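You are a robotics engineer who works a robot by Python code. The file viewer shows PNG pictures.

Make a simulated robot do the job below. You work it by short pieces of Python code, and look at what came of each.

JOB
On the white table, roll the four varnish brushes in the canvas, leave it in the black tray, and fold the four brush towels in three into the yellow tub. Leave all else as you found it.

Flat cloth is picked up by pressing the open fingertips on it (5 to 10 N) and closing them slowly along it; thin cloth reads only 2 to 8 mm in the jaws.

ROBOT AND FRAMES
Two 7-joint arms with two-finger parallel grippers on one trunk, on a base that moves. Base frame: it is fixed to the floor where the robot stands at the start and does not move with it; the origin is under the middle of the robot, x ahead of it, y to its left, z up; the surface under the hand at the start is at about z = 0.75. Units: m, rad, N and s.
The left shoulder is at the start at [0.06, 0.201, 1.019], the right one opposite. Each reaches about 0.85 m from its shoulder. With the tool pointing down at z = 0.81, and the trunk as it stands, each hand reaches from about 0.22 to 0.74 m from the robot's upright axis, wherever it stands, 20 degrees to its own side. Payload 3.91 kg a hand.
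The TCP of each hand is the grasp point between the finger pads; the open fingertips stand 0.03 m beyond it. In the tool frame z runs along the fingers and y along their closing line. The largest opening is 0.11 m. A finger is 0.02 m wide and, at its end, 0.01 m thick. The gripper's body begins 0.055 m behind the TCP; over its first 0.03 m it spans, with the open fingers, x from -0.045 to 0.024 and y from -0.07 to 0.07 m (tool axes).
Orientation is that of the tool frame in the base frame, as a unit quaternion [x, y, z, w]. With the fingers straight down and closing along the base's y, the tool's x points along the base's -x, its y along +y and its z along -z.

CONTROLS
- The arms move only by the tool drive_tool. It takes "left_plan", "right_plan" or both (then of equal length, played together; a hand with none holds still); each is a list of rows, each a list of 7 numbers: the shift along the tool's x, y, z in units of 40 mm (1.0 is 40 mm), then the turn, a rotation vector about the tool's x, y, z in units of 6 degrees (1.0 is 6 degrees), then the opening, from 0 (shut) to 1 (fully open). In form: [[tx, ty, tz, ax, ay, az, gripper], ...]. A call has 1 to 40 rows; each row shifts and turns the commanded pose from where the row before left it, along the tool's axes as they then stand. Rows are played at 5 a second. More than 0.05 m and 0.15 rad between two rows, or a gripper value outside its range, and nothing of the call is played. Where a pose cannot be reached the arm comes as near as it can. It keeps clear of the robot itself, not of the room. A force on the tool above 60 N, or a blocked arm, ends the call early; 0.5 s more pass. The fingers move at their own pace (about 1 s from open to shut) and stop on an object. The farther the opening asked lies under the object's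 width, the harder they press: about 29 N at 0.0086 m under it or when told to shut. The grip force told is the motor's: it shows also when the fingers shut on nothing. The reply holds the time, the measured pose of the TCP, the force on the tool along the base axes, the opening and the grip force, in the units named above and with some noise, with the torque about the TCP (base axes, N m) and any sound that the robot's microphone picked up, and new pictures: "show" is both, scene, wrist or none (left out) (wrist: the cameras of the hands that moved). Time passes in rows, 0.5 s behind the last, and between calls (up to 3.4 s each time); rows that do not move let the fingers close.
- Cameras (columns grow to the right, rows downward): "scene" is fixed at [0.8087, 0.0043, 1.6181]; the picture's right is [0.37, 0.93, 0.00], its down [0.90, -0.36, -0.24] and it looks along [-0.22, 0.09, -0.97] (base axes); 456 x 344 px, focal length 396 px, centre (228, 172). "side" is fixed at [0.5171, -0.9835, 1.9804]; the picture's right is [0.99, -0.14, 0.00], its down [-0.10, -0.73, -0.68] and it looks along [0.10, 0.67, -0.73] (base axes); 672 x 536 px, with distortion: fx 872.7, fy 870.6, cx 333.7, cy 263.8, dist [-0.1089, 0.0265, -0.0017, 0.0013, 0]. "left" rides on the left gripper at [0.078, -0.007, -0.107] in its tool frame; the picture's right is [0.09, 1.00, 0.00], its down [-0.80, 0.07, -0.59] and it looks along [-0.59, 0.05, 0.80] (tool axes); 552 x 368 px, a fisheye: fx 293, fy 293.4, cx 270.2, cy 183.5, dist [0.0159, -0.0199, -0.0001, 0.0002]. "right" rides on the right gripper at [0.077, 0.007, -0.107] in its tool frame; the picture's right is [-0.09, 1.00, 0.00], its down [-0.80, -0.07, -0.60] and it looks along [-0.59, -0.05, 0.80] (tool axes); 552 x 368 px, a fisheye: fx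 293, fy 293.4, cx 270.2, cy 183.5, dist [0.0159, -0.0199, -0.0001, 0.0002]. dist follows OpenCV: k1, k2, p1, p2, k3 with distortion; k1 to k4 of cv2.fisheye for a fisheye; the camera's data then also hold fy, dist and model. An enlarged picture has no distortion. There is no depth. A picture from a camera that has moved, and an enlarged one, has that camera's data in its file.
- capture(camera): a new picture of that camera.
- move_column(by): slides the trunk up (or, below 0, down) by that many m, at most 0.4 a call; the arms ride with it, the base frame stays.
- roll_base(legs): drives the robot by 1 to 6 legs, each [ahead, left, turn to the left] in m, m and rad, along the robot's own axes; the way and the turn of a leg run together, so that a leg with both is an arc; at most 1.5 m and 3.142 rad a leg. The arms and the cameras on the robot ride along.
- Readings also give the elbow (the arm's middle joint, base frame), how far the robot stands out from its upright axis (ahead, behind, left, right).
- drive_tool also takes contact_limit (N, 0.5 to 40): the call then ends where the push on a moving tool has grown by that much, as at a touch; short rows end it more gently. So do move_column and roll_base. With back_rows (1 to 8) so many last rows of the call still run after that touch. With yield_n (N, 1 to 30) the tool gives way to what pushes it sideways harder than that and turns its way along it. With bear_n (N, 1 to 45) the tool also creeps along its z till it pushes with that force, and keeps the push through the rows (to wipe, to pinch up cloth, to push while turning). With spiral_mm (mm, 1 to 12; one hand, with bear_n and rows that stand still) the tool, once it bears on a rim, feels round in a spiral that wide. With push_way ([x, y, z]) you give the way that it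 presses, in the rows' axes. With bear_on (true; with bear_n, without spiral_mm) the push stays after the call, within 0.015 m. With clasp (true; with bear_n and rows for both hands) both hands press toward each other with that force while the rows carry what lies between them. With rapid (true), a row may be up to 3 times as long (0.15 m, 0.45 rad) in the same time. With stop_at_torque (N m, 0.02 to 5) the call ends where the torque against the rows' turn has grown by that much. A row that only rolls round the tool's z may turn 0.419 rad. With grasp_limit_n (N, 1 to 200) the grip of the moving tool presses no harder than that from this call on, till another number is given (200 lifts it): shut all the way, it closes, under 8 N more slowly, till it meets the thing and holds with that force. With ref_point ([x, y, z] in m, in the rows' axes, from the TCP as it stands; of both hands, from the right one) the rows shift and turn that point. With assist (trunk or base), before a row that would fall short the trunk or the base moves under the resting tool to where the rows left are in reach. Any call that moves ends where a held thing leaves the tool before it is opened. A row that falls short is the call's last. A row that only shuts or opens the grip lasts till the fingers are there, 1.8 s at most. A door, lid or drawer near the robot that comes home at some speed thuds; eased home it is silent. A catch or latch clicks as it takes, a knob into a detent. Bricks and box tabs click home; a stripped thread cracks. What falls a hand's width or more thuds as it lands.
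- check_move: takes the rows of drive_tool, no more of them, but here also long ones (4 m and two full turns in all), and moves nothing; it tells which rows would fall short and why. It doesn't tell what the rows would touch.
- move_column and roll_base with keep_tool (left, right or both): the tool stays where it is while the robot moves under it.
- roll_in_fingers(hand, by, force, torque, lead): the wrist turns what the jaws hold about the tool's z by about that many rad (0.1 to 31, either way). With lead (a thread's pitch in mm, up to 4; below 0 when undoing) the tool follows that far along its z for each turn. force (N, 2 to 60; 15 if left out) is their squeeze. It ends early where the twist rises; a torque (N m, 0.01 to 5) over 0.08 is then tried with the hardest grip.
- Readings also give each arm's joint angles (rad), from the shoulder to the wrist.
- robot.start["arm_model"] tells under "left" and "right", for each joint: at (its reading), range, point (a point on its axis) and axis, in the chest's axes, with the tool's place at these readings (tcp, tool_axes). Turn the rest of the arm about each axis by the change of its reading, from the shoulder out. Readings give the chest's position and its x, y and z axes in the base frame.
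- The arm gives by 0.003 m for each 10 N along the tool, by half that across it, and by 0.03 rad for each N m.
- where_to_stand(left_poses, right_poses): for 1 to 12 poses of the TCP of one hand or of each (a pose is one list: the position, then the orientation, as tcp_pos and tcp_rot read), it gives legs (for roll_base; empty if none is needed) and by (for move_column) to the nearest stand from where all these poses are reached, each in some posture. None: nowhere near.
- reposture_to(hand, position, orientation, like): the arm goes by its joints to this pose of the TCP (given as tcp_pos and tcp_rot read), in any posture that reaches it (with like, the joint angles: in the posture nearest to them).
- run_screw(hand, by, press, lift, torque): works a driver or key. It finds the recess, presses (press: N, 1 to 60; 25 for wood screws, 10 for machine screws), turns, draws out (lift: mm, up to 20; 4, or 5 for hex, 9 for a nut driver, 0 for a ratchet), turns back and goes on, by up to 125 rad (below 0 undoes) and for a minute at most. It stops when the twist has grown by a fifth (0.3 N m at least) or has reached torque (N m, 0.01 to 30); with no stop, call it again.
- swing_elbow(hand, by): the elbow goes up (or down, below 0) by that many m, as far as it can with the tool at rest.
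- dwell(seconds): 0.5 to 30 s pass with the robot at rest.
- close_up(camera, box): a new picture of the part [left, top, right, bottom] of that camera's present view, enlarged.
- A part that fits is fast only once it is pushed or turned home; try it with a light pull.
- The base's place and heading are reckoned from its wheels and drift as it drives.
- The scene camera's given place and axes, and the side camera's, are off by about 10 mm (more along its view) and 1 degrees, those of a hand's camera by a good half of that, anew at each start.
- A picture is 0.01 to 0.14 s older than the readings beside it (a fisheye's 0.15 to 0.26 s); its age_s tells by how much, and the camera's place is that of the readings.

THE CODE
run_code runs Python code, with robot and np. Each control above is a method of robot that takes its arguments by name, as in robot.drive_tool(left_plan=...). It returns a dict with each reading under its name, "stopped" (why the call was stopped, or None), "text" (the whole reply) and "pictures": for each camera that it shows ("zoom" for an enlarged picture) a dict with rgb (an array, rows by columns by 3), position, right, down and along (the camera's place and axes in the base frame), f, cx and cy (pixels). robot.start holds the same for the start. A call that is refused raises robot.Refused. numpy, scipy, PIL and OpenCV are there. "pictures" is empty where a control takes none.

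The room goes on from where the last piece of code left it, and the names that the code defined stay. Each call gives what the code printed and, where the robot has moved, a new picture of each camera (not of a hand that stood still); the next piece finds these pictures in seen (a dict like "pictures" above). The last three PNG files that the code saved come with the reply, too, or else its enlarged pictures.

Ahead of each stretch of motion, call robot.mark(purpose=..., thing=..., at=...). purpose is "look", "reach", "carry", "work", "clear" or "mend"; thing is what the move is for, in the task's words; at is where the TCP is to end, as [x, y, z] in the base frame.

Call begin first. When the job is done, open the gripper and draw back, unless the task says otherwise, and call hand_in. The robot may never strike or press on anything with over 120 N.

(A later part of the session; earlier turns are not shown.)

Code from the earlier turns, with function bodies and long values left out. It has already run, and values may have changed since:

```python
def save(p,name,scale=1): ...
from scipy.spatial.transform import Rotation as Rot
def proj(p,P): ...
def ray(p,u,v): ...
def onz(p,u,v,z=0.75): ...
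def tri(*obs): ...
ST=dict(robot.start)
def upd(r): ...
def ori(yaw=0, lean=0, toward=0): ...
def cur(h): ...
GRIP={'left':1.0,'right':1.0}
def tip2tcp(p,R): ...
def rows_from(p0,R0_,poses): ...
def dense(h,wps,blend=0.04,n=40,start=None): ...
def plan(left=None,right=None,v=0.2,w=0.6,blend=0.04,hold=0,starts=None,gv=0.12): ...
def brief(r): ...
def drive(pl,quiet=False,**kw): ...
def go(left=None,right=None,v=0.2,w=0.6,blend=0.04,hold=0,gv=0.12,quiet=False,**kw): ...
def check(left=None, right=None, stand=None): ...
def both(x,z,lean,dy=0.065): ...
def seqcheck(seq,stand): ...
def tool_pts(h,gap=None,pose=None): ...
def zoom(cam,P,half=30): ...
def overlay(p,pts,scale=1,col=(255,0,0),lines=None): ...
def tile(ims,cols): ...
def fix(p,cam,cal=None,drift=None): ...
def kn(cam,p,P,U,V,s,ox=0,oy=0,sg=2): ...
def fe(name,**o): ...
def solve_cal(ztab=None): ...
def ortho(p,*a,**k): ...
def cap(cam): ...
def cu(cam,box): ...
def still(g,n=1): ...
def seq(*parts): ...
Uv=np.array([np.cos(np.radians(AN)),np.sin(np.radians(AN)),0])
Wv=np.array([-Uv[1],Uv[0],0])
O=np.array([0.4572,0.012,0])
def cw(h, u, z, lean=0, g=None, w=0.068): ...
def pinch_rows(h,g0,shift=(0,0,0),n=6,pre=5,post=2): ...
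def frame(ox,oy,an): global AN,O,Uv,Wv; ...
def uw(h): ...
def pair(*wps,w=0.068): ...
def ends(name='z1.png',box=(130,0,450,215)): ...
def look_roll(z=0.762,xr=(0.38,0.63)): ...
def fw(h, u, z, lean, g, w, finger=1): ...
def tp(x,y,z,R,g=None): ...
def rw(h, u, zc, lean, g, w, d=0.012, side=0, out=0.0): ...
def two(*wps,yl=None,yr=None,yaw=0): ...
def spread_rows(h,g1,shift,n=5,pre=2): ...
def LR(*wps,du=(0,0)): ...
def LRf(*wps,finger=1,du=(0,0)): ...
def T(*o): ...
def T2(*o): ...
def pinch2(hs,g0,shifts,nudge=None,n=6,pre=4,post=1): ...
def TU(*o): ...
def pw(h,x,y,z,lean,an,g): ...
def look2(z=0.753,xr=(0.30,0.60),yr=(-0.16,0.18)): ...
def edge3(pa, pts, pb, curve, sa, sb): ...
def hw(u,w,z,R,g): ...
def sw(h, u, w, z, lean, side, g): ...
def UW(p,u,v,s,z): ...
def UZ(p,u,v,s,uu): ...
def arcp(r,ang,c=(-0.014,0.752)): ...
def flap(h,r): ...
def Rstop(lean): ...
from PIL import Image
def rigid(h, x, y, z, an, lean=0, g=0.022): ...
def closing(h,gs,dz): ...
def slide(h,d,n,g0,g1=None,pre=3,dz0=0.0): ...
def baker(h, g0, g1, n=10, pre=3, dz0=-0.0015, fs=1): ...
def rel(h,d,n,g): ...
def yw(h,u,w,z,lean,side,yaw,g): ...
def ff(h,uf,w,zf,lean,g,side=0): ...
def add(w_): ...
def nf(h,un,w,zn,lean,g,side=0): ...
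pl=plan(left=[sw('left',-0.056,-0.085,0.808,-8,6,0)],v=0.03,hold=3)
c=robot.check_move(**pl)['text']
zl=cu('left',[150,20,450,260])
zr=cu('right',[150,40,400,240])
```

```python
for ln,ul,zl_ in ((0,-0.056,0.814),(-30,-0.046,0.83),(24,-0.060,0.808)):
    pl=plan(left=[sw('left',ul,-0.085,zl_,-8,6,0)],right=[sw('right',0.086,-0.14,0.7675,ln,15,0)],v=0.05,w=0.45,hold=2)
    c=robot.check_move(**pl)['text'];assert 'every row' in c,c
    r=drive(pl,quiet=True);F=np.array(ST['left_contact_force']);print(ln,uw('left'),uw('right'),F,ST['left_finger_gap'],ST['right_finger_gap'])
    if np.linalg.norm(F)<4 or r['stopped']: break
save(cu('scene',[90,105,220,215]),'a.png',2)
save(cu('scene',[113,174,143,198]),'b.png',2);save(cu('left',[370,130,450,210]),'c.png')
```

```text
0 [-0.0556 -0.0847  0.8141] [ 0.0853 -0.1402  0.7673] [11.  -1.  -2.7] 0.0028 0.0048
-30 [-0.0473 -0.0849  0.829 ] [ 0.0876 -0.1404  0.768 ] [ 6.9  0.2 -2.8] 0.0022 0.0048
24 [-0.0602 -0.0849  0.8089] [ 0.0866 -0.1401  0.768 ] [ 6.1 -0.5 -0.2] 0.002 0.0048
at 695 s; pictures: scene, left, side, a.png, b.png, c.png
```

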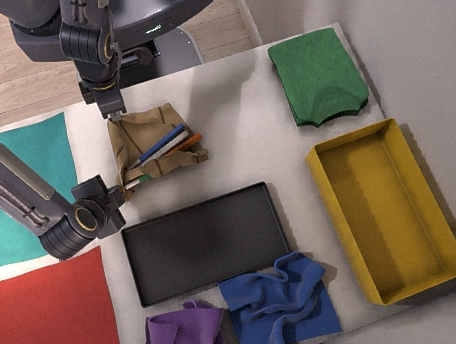

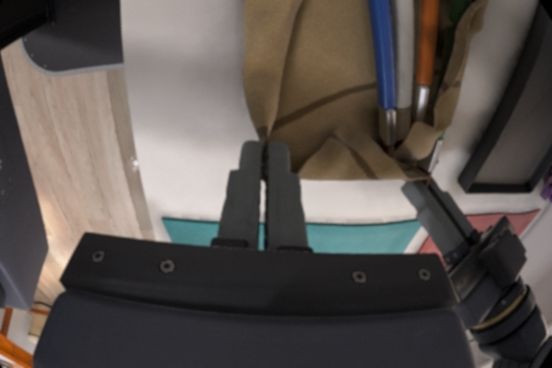

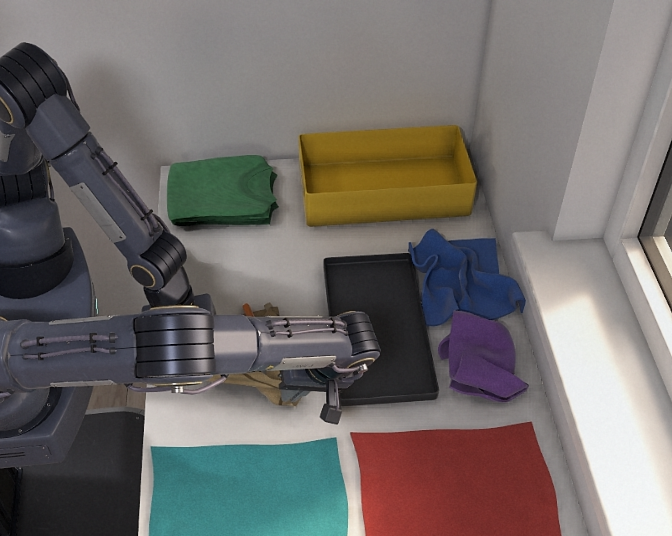

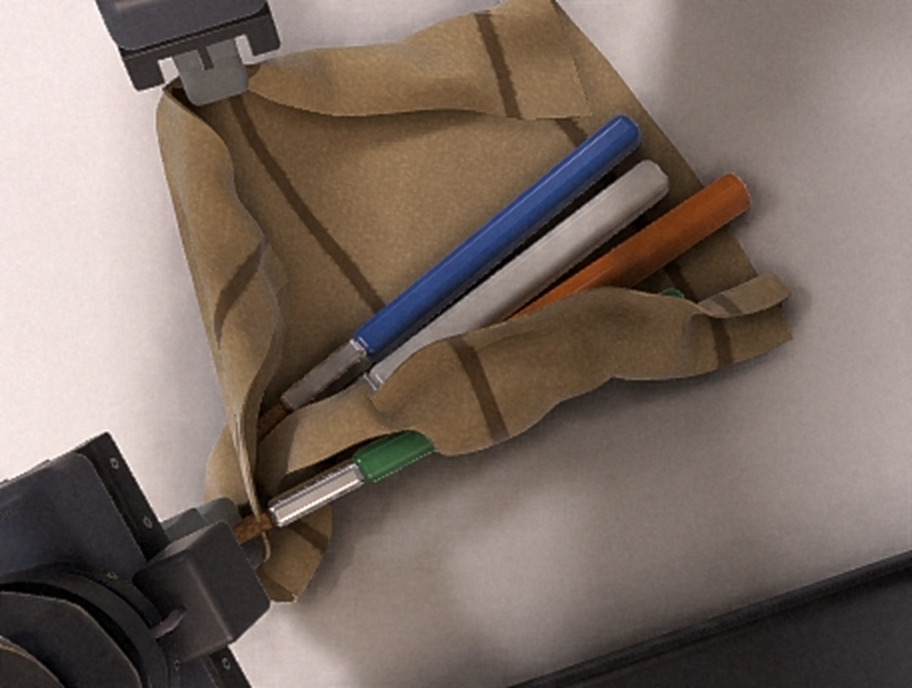

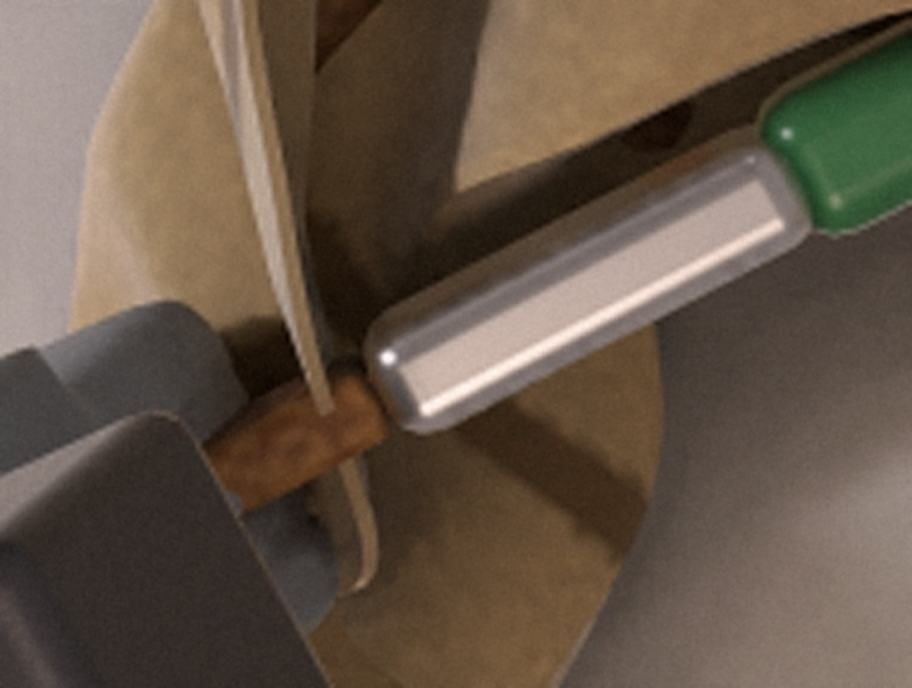

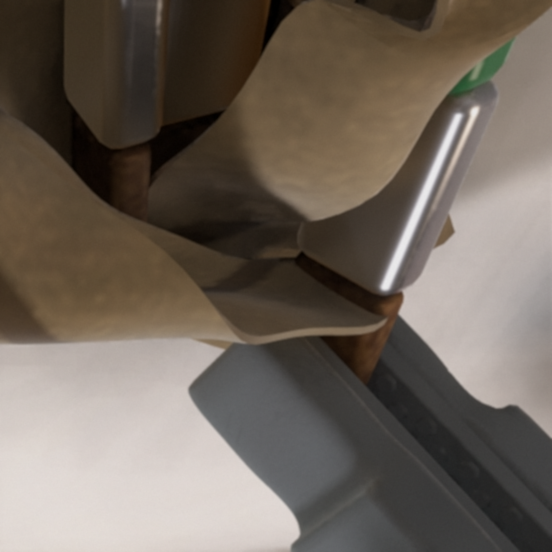

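```python
for ln,ul,zl_ in ((38,-0.076,0.785),(0,-0.072,0.805),(-32,-0.052,0.84),(30,-0.078,0.79)):
    pl=plan(left=[sw('left',ul,-0.085,zl_,-8,6,0)],right=[sw('right',0.087,-0.14,0.769,ln,15,0)],v=0.05,w=0.45,hold=2)
    c=robot.check_move(**pl)['text'];assert 'every row' in c,c
    r=drive(pl,quiet=True);F=np.array(ST['left_contact_force']);print(ln,uw('left'),uw('right'),F,ST['left_finger_gap'],ST['right_finger_gap'])
    if np.linalg.norm(F)<3.5 or r['stopped']: break
save(cu('scene',[90,95,220,215]),'a.png',2)
save(cu('scene',[113,174,143,198]),'b.png',2);save(cu('left',[350,110,470,230]),'c.png')
```

```text
38 [-0.079  -0.0846  0.7858] [ 0.0891 -0.1407  0.7684] [0.1 0.1 0.6] 0.002 0.0048
at 696 s; pictures: scene, right, left, side, a.png, b.png, c.png
```

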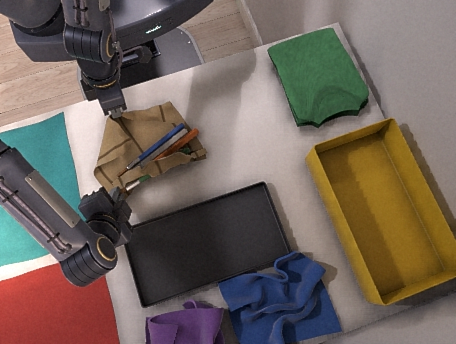

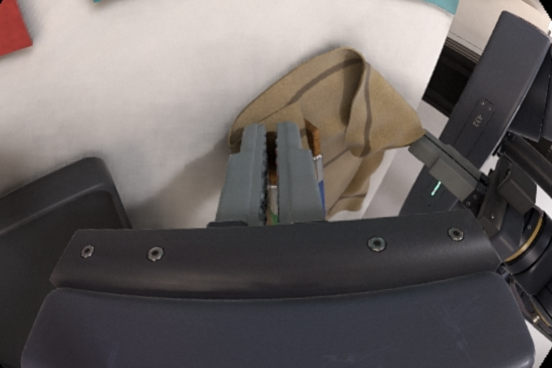

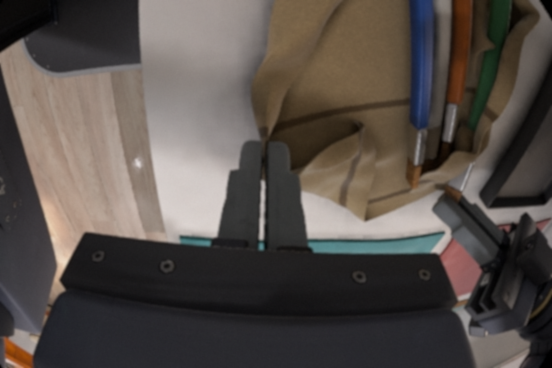

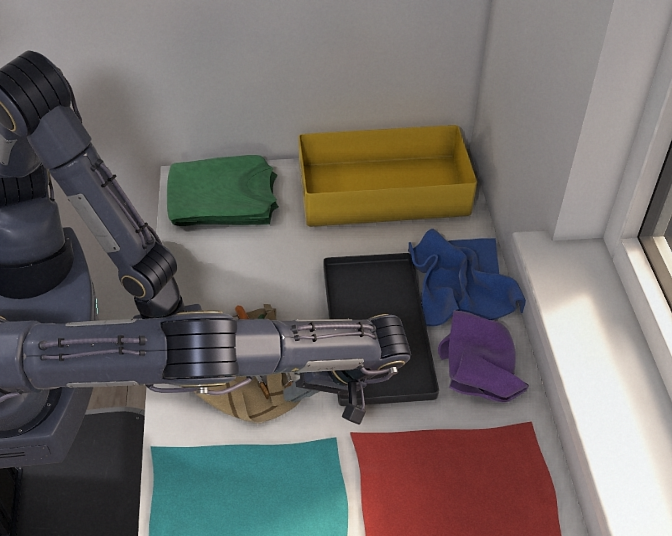

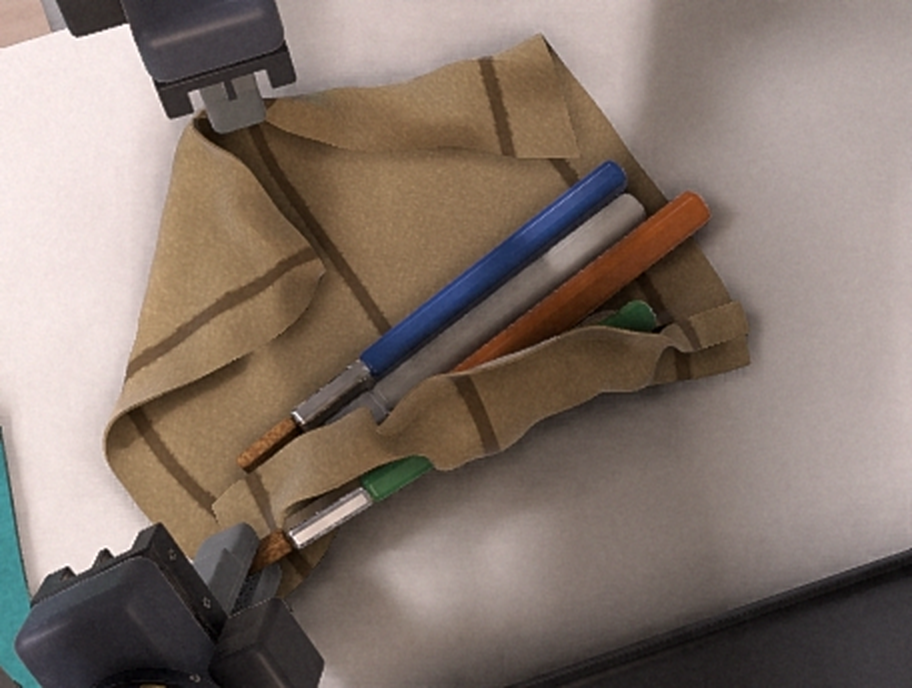

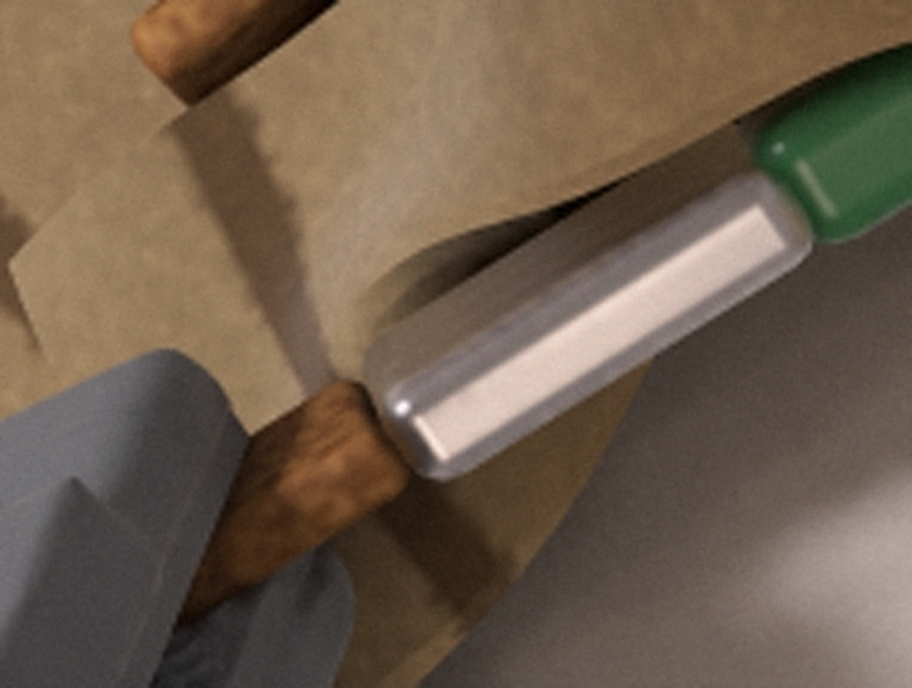

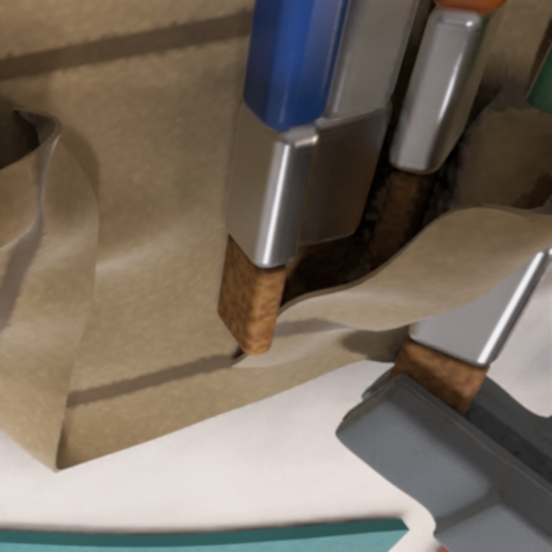

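```python
zc=cu('scene',[90,95,220,215]);zl=cu('left',[380,0,552,200]);save(zl,'a.png',2)
for nm,px,z in (('fer end',(292,540),.775),('crossing',(430,462),.77),('green end',(650,312),.765),('stripe fold',(490,448),.76),('stripe lip',(460,376),.775),('blue end',(620,170),.775),('blue tip',(243,463),.775),('left corner',(742,303),.77),('left near',(543,36),.76),('right near',(107,445),.76)):
    print(nm,UW(zc,*px,2,z))
```

```text
fer end [ 0.0924 -0.1193  0.775 ]
crossing [ 0.0813 -0.0616  0.77  ]
green end [0.0542 0.0378 0.765 ]
stripe fold [ 0.0816 -0.039   0.76  ]
stripe lip [ 0.0548 -0.0393  0.775 ]
blue end [-0.0019  0.0469  0.775 ]
blue tip [ 0.0571 -0.1272  0.775 ]
left corner [0.0656 0.0723 0.77  ]
left near [-0.074   0.0385  0.76  ]
right near [ 0.0259 -0.1763  0.76  ]
at 696 s; pictures: a.png
```

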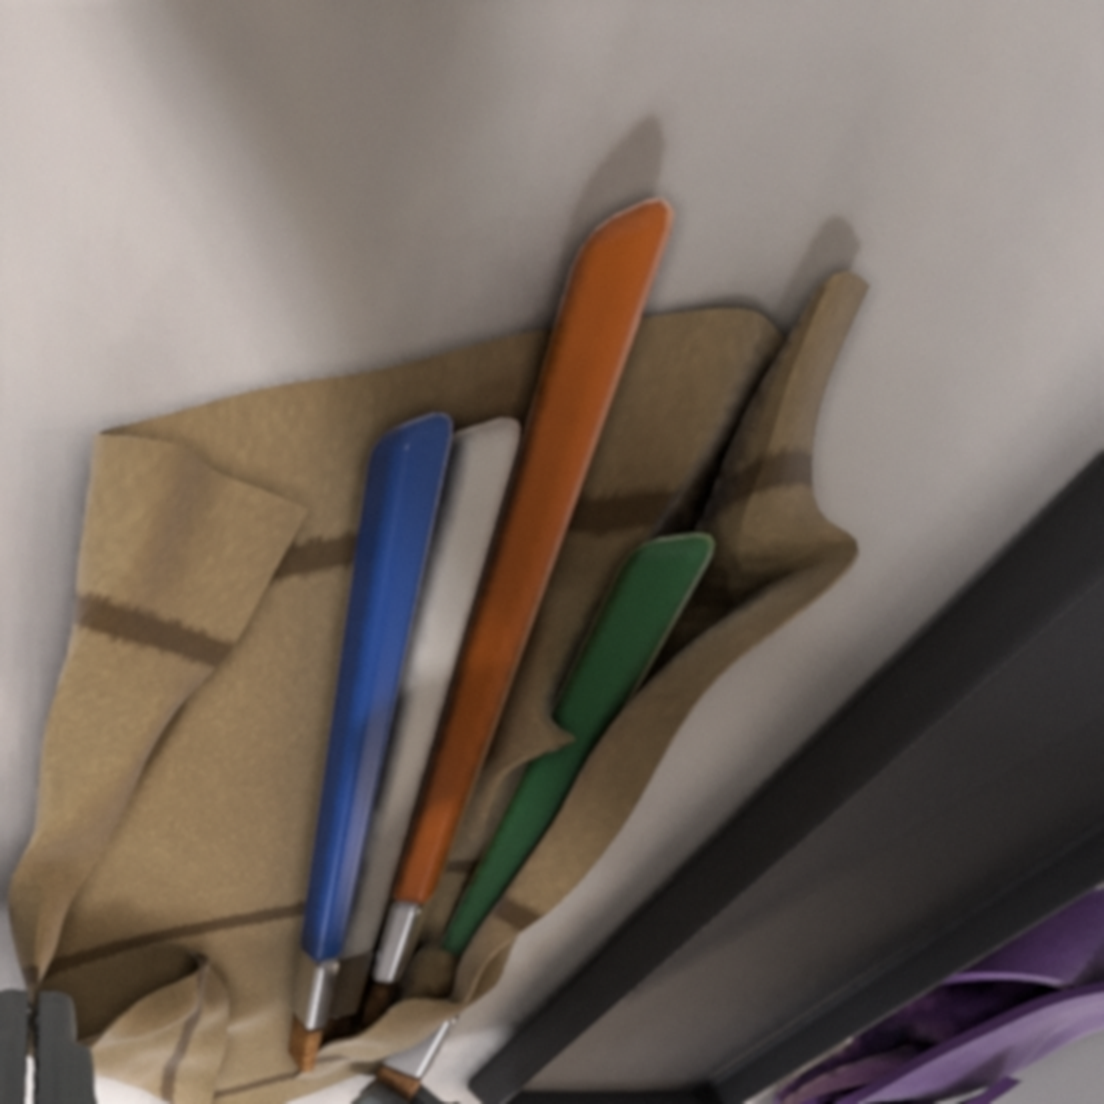

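```python
def rw(h,u,w,z,lean,side,g):
    R=Rot.from_rotvec(Wv*np.radians(lean))*sw(h,u,w,z,0,side,g)[1]
    return (tip2tcp(O+u*Uv+w*Wv+[0,0,z],R),R,g)
robot.mark(purpose='mend',thing='green varnish brush, drawn out of the canvas lip',at=[0.58,-0.15,0.80])
pl=plan(left=[sw('left',-0.105,-0.072,0.772,0,6,0)],right=[rw('right',0.105,-0.138,0.772,15,12,0)],v=0.04,w=0.35,hold=3)
c=robot.check_move(**pl)['text'];assert 'every row' in c,c
drive(pl,contact_limit=4);print(uw('left'),uw('right'))
save(cu('scene',[85,85,225,220]),'a.png',2)
save(cu('left',[300,0,552,230]),'b.png')
```

```text
t=698.3 stopped=stopped in row 8 (right hand): the force on the tool changed by as much as was asked; the commanded pose now lies on the row's line, as far along as the tool got
 left p=[0.3671, -0.0717, 0.8018] F=[2.6, 0.8, 0.0] gap=0.0020 gf=29.3 j=[-1.06, 0.96, -0.35, 2.01, 0.27, 0.4, -1.0]
 right p=[0.5795, -0.1481, 0.8004] F=[-2.6, -1.0, 0.3] gap=0.0050 gf=29.3 j=[0.17, 1.03, 0.3, 1.3, -0.4, 1.18, -1.27]
 base [0.0583, 0.0003, -0.002] chest z 1.019
 left joints allow a turn about the tool's z of: [3.142, -4.712] | right joints allow a turn about the tool's z of: [4.887, -2.094] | stopped in row 8 (right hand): the force on the tool changed by as much as was asked; the commanded pose now lies on the row's line, as far along as the tool got
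[-0.1024 -0.0716  0.7719] [ 0.1009 -0.1388  0.7723]
at 698 s; pictures: scene, right, left, side, a.png, b.png
```

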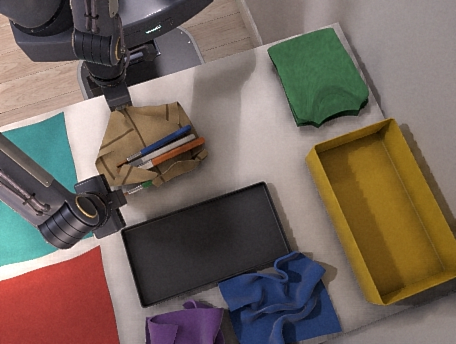

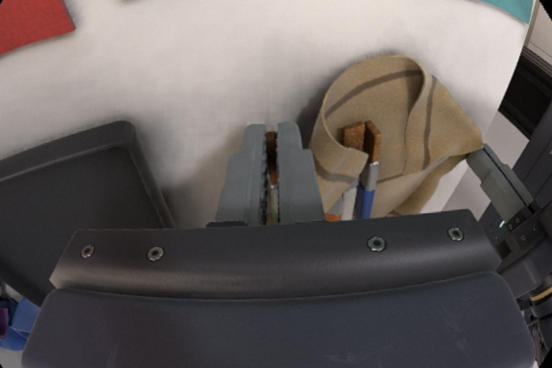

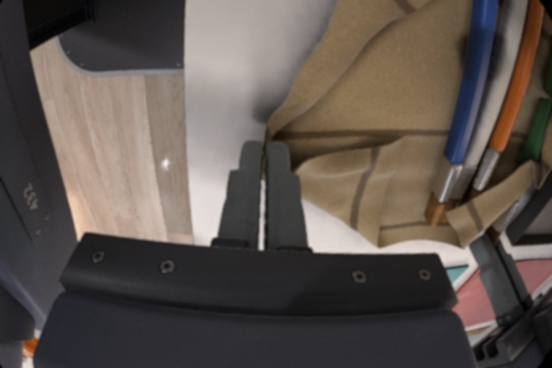

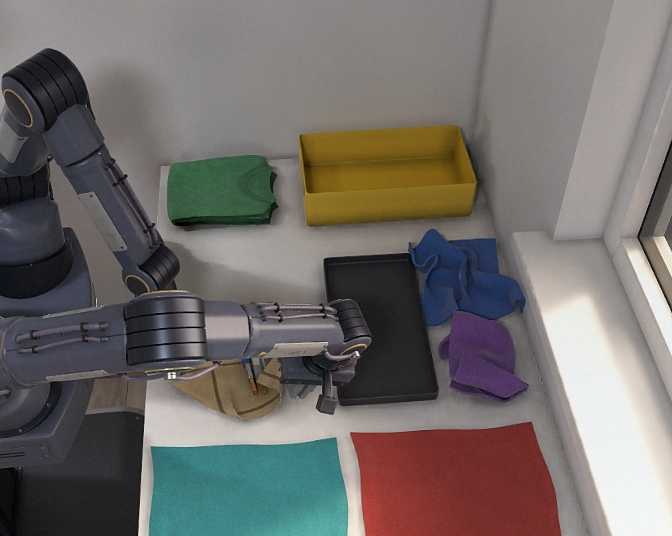

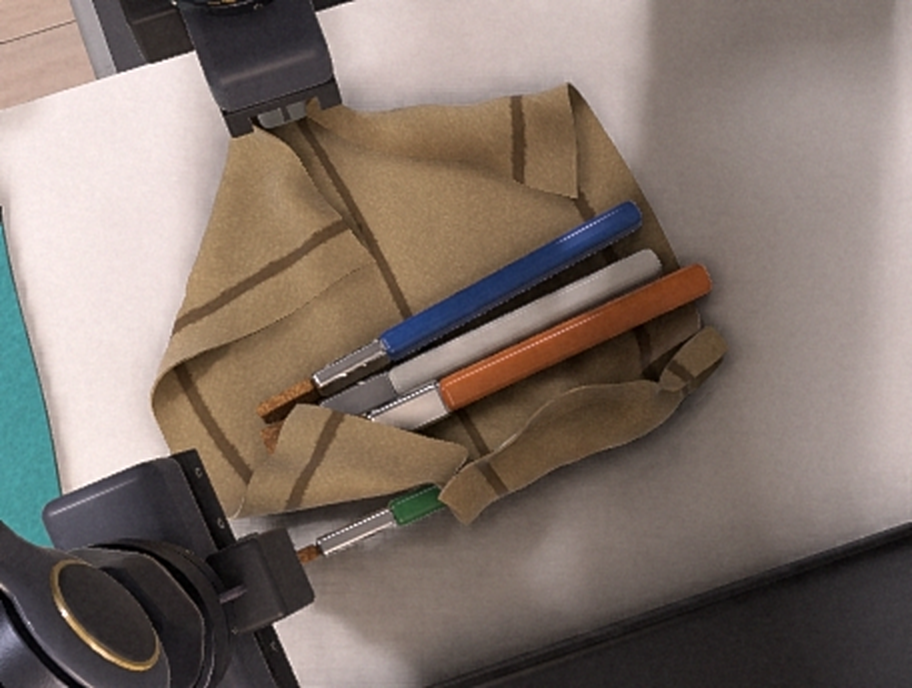

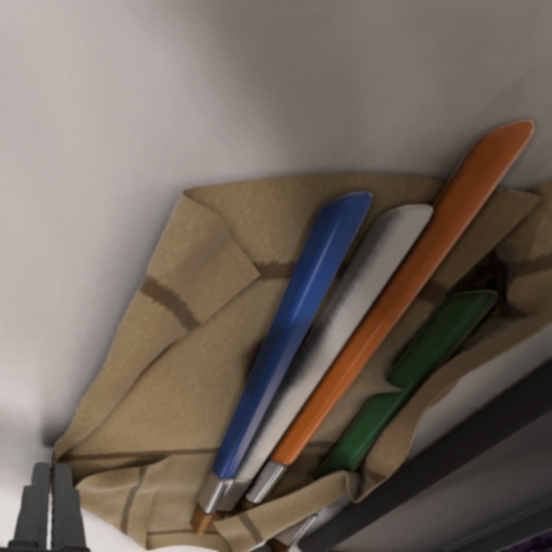

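```python
for ln,ul,ur in ((-32,-0.104,0.101),(36,-0.114,0.108)):
    pl=plan(left=[sw('left',ul,-0.068,0.772,0,6,0)],right=[rw('right',ur,-0.138,0.774,ln,12,0)],v=0.05,w=0.5,hold=2)
    c=robot.check_move(**pl)['text'];assert 'every row' in c,c
    r=drive(pl,quiet=True);F=np.array(ST['left_contact_force']);print(ln,uw('left'),uw('right'),F,ST['left_finger_gap'],ST['right_finger_gap'])
save(cu('scene',[85,85,225,220]),'a.png',2)
save(cu('left',[330,0,552,230]),'b.png');save(cu('scene',[135,155,205,200]),'c.png',2)
```

```text
-32 [-0.1022 -0.0683  0.7713] [ 0.0994 -0.1368  0.7735] [4.6 1.1 0.1] 0.002 0.0058
36 [-0.1138 -0.0684  0.7725] [ 0.1091 -0.139   0.7738] [5.7 1.  0.1] 0.002 0.006
at 705 s; pictures: scene, right, left, side, a.png, b.png, c.png
```

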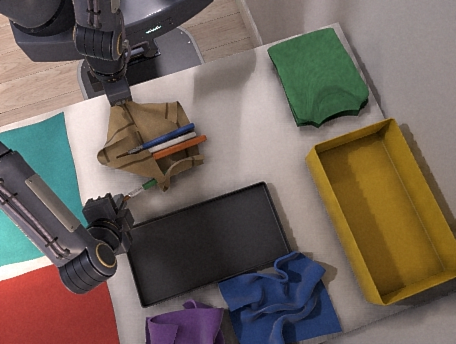

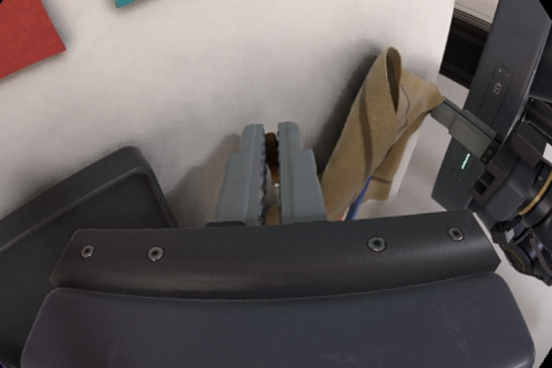

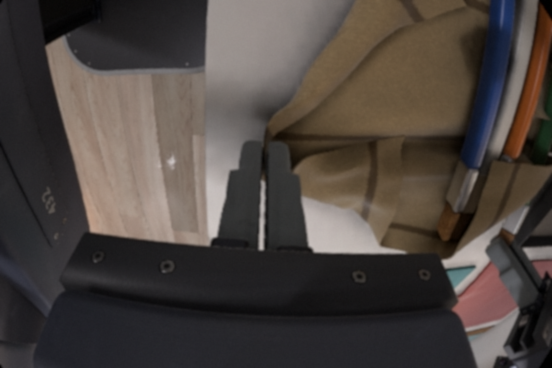

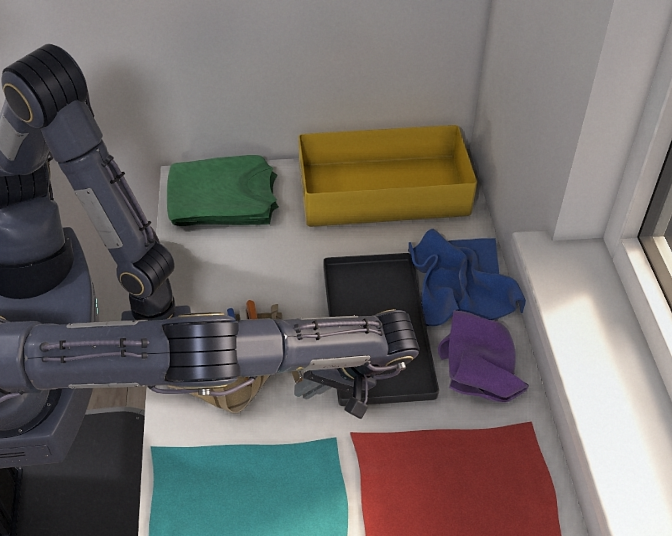

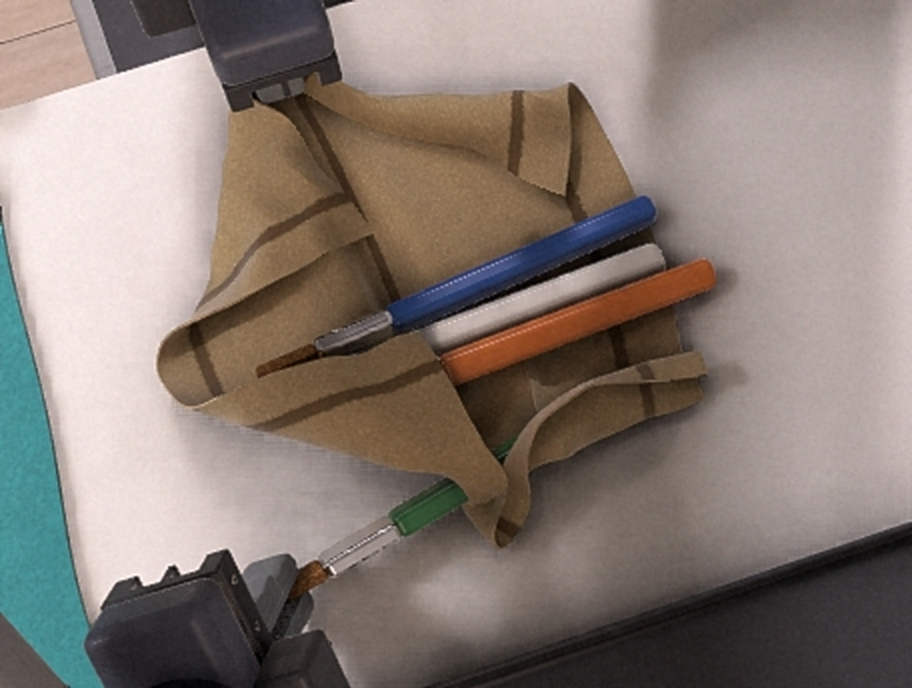

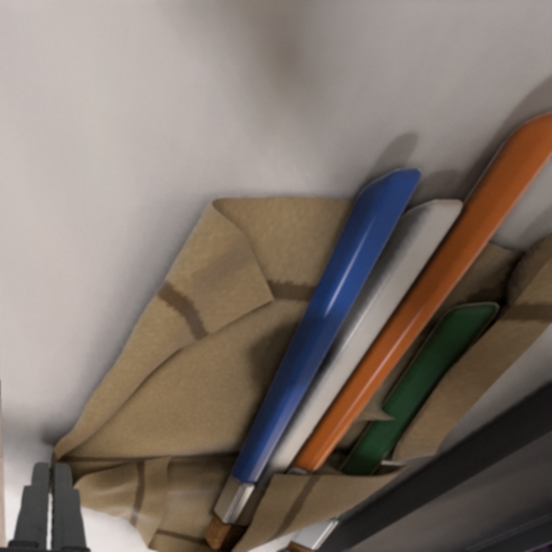

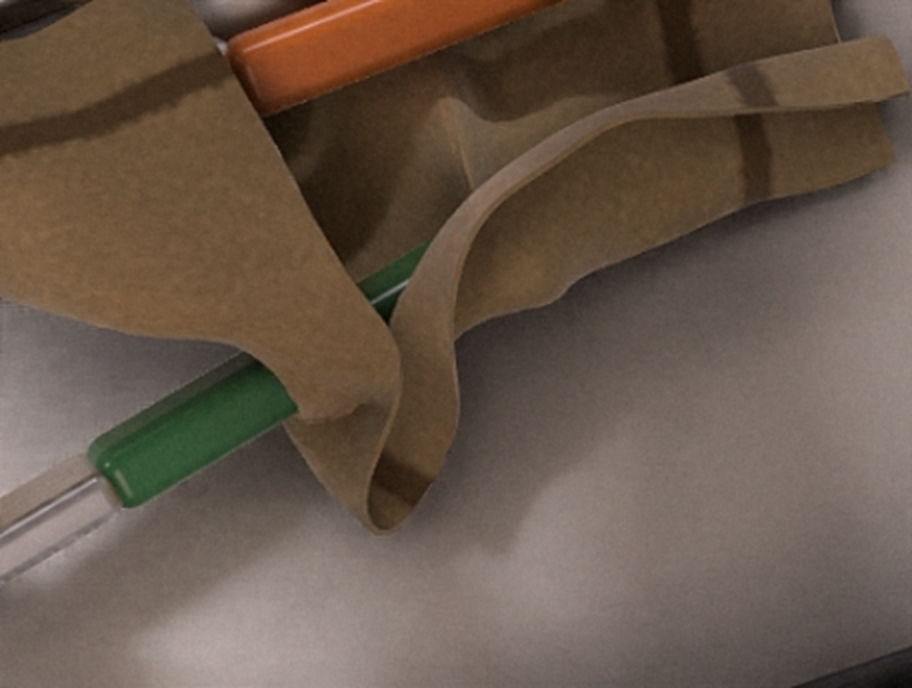

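```python
pl=plan(left=[sw('left',-0.104,-0.062,0.766,0,4,0),sw('left',-0.098,-0.058,0.758,0,2,0)],right=[rw('right',0.096,-0.138,0.772,18,12,0),rw('right',0.088,-0.138,0.769,0,12,0)],v=0.06,w=0.5)
c=robot.check_move(**pl)['text'];assert 'every row' in c,c
drive(pl,quiet=True);print(uw('left'),uw('right'),ST['left_contact_force'],ST['right_finger_gap'])
drive({'left_plan':spread_rows('left',0.024,-0.008*Uv)},quiet=True)
robot.mark(purpose='reach',thing='left end of the canvas',at=[0.53,0.06,0.84])
pl=plan(left=[sw('left',-0.105,-0.055,0.80,0,2,0.024),sw('left',0.02,0.05,0.825,0,3,0.02),sw('left',0.06,0.062,0.815,0,4,0.02)],v=0.18)
c=robot.check_move(**pl)['text'];assert 'every row' in c,c
drive(pl);print(uw('left'),uw('right'))
zc=cu('scene',[85,85,225,220]);save(zc,'a.png',2)
zl=cu('left',[130,20,420,260]);zr=cu('right',[150,40,450,240])
tile([Image.fromarray(zr['rgb']),Image.fromarray(zl['rgb'])],2).save('b.png')
```

```text
[-0.1008 -0.0587  0.7589] [ 0.0893 -0.1367  0.7701] [0.2, -0.4, 2.3] 0.0048
t=710.9 stopped=None
 left p=[0.5309, 0.0614, 0.8441] F=[0.2, -0.2, 0.1] gap=0.0212 gf=0.0 j=[-0.63, 0.85, -0.45, 1.7, 0.1, 0.73, -1.35]
 right p=[0.5593, -0.1456, 0.7993] F=[-0.4, -0.4, 0.8] gap=0.0048 gf=29.1 j=[0.21, 0.86, 0.32, 1.67, -0.59, 0.73, -1.09]
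 base [0.0583, 0.0003, -0.002] chest z 1.019
 left joints allow a turn about the tool's z of: [2.443, -5.061]
[0.0609 0.0624 0.8142] [ 0.0894 -0.1364  0.77  ]
at 711 s; pictures: scene, right, left, side, a.png, b.png
```

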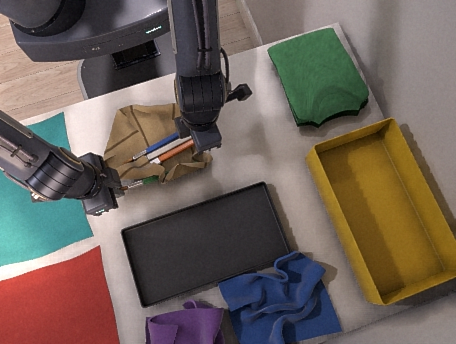

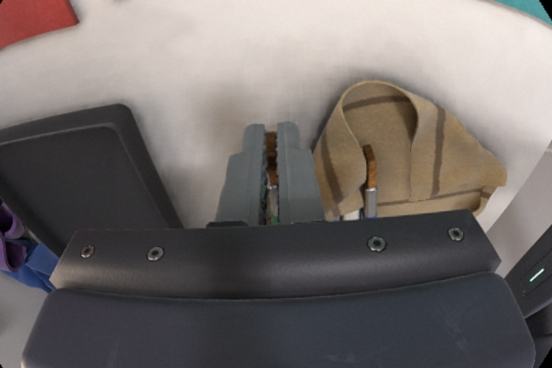

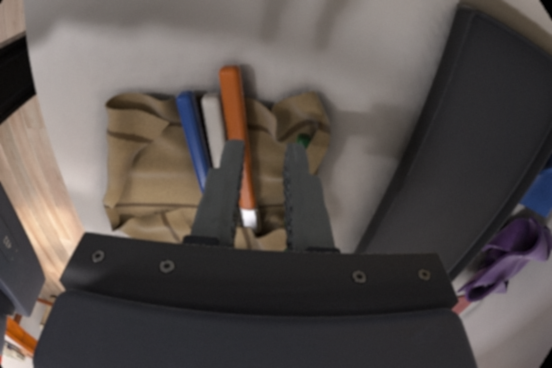

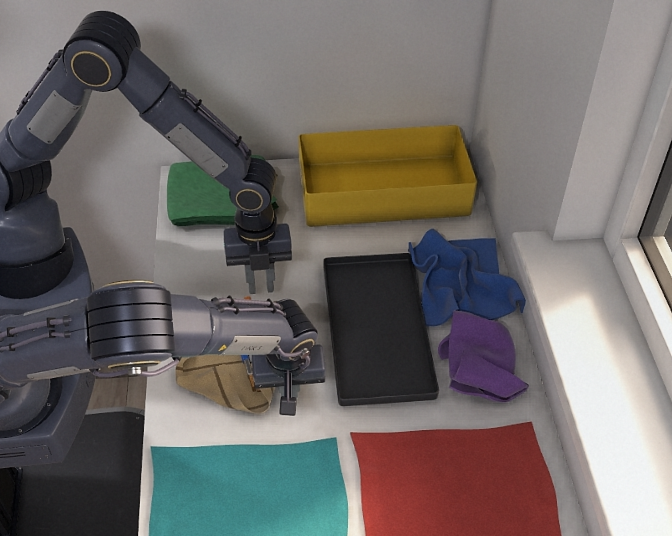

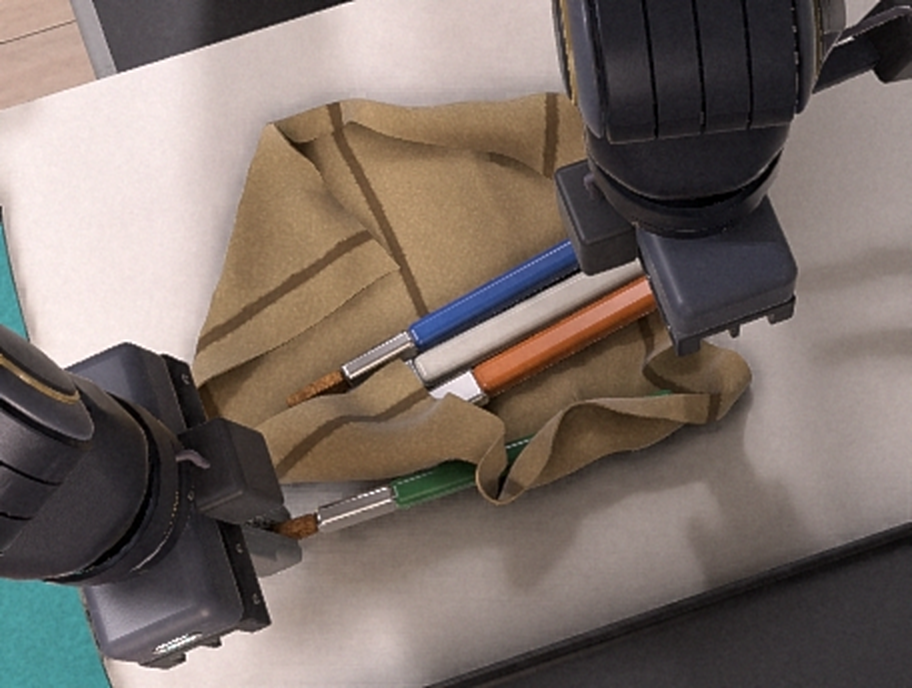

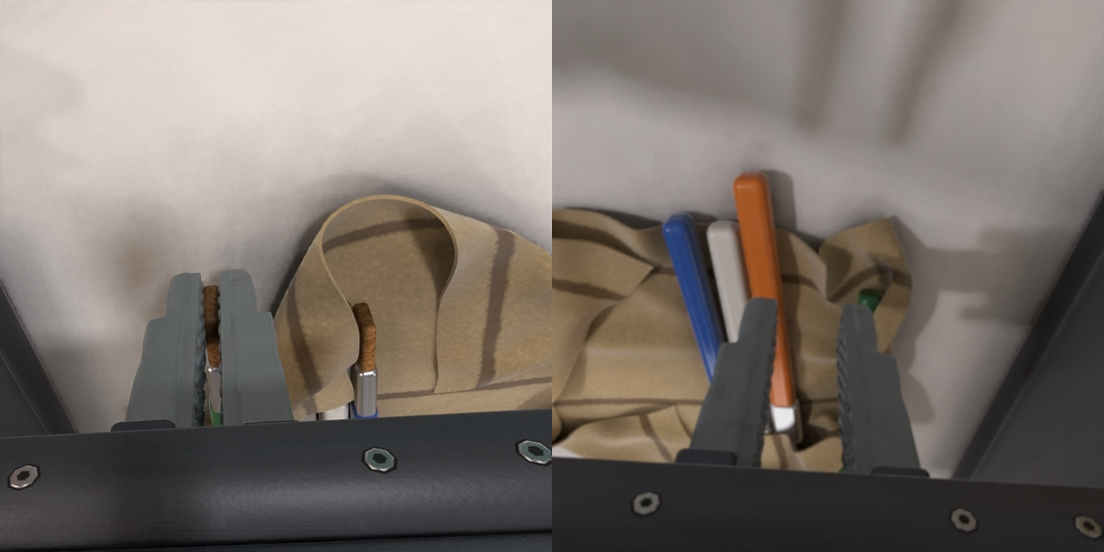

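```python
zl=cu('left',[245,70,355,180]);save(zl,'a.png',2)
zc=cu('scene',[170,140,220,185]);save(zc,'b.png',2)
zs=cu('side',[235,275,300,320]);save(zs,'c.png')
```

```text
at 711 s; pictures: a.png, b.png, c.png
```

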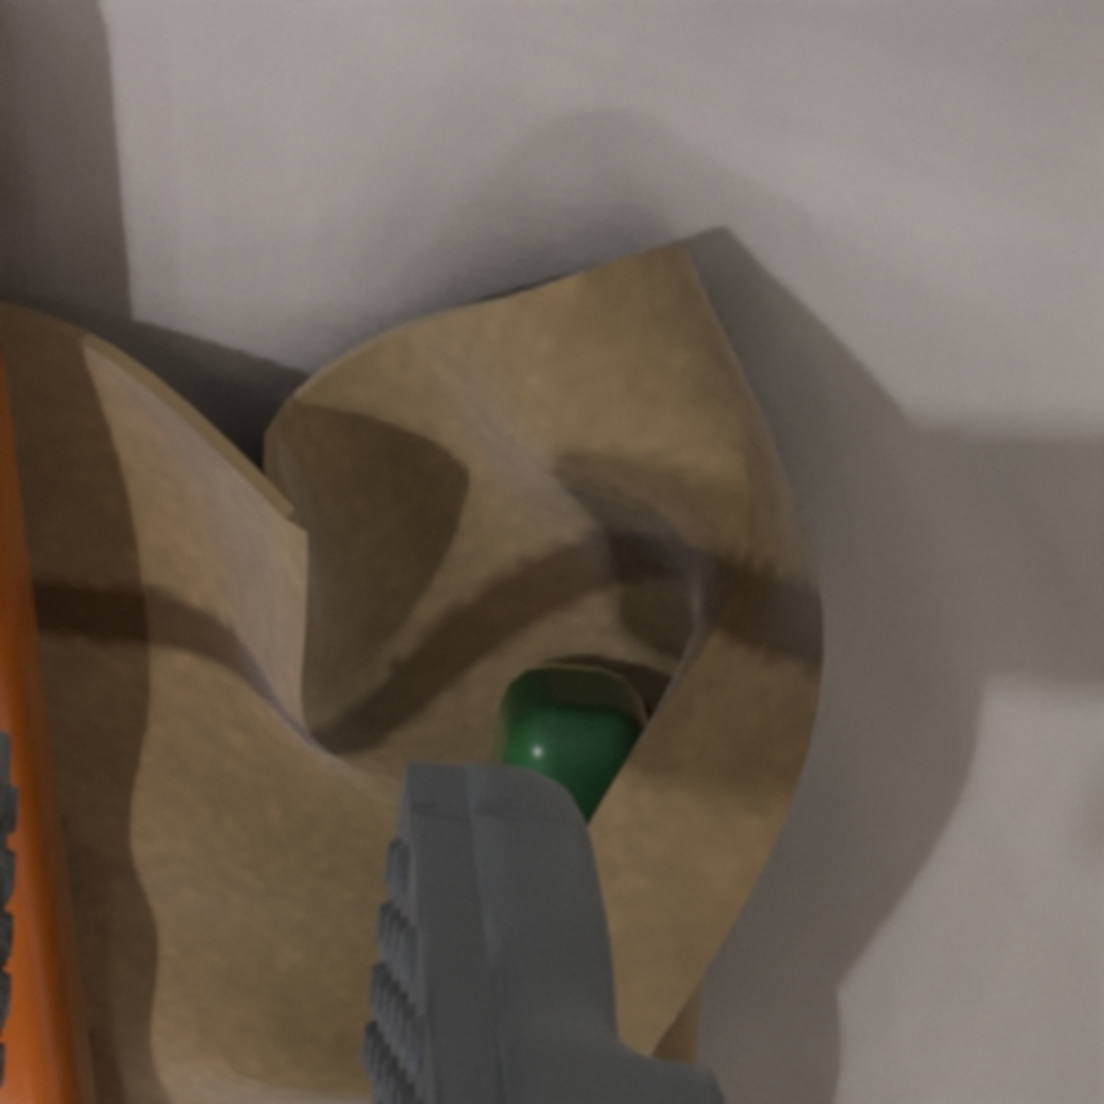

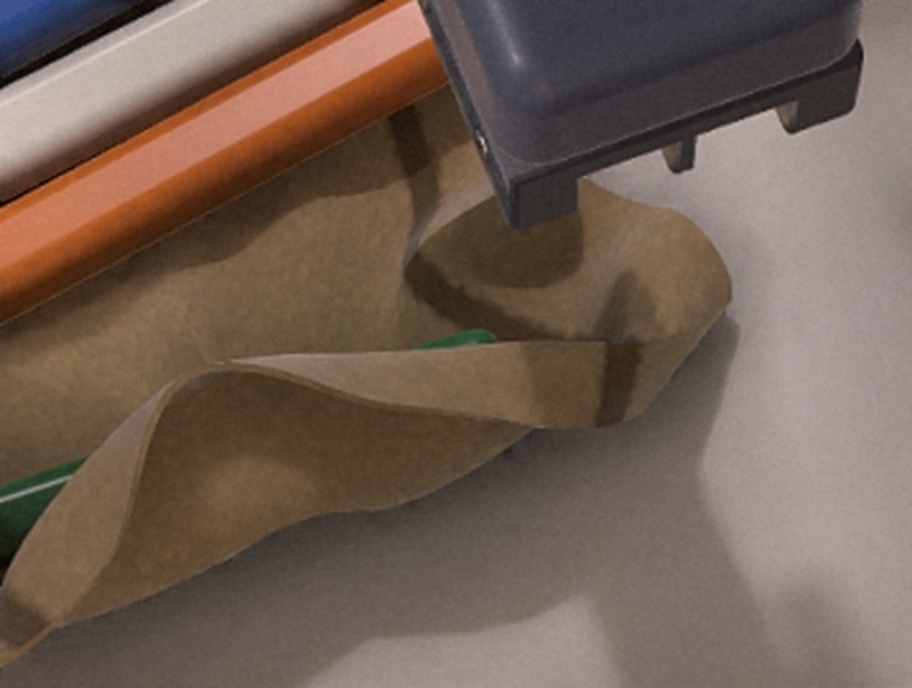

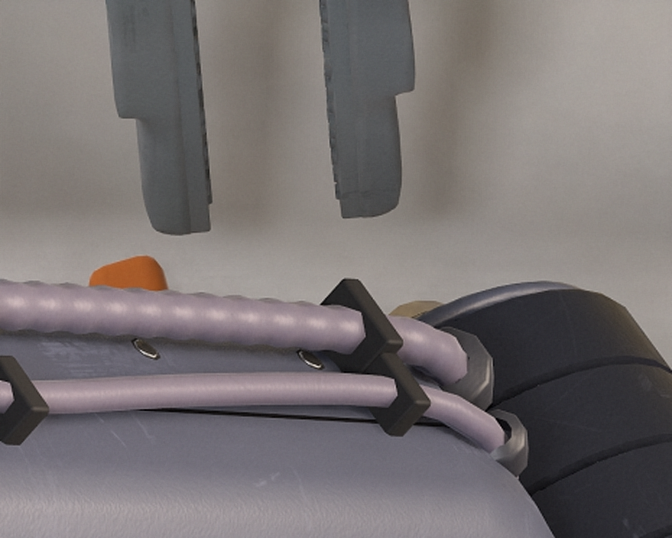

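```python
print('corner',TU((zl,688,246,2),(zc,731,297,2)))
print('stripe edge',TU((zl,822,620,2),(zc,612,424,2)))
print('stripe ridge',TU((zl,325,745,2),(zc,410,265,2)))
print('green end',TU((zl,530,700,2),(zc,488,335,2)))
print('pleat top',UW(zl,305,525,2,0.77),UW(zl,305,525,2,0.765))
print('orange side',UW(zl,20,550,2,0.765),UW(zl,0,350,2,0.765))
print('edge',UW(zl,100,335,2,0.756),UW(zl,420,318,2,0.753))
```

```text
corner (array([0.0939, 0.0808, 0.7565]), [3.0, 1.4])
stripe edge (array([0.1077, 0.0569, 0.765 ]), [1.0, 0.5])
stripe ridge (array([0.0722, 0.0383, 0.7577]), [1.7, 0.9])
green end (array([0.0874, 0.0453, 0.7604]), [3.2, 1.7])
pleat top [0.0683 0.0641 0.77  ] [0.0686 0.0615 0.765 ]
orange side [0.0479 0.0578 0.765 ] [0.0461 0.0732 0.765 ]
edge [0.0528 0.0708 0.756 ] [0.0761 0.0728 0.753 ]
at 711 s; pictures: none, as the robot has not moved
```

```python
pl=plan(left=[sw('left',0.075,0.0625,0.78,0,0,0.032),sw('left',0.075,0.0625,0.7555,0,0,0.032)],v=0.1,blend=0.01)
drive(pl,quiet=True);print(uw('left'),ST['left_contact_force'])
drive(pinch2(('left',),0.032,{'left':np.zeros(3)},pre=3,post=2),bear_n=7);GRIP['left']=0;print(uw('left'))
zl=cu('left',[190,60,350,220]);save(zl,'a.png');save(cu('scene',[85,85,225,220]),'b.png',2)
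```

```text
[0.0749 0.0621 0.7559] [0.2, 0.4, 0.6]
t=719.6 stopped=None
 left p=[0.5451, 0.0593, 0.7834] F=[0.9, 0.8, 7.0] gap=0.0066 gf=6.1 j=[-0.6, 1.03, -0.46, 1.63, 0.12, 0.64, -1.34]
 right p=[0.5587, -0.1458, 0.7988] F=[-0.2, -0.3, 0.7] gap=0.0048 gf=28.7 j=[0.21, 0.86, 0.31, 1.68, -0.6, 0.71, -1.09]
 base [0.0583, 0.0003, -0.002] chest z 1.019
 left joints allow a turn about the tool's z of: [2.443, -5.061]
[0.0753 0.062  0.7534]
at 720 s; pictures: scene, left, side, a.png, b.png
```

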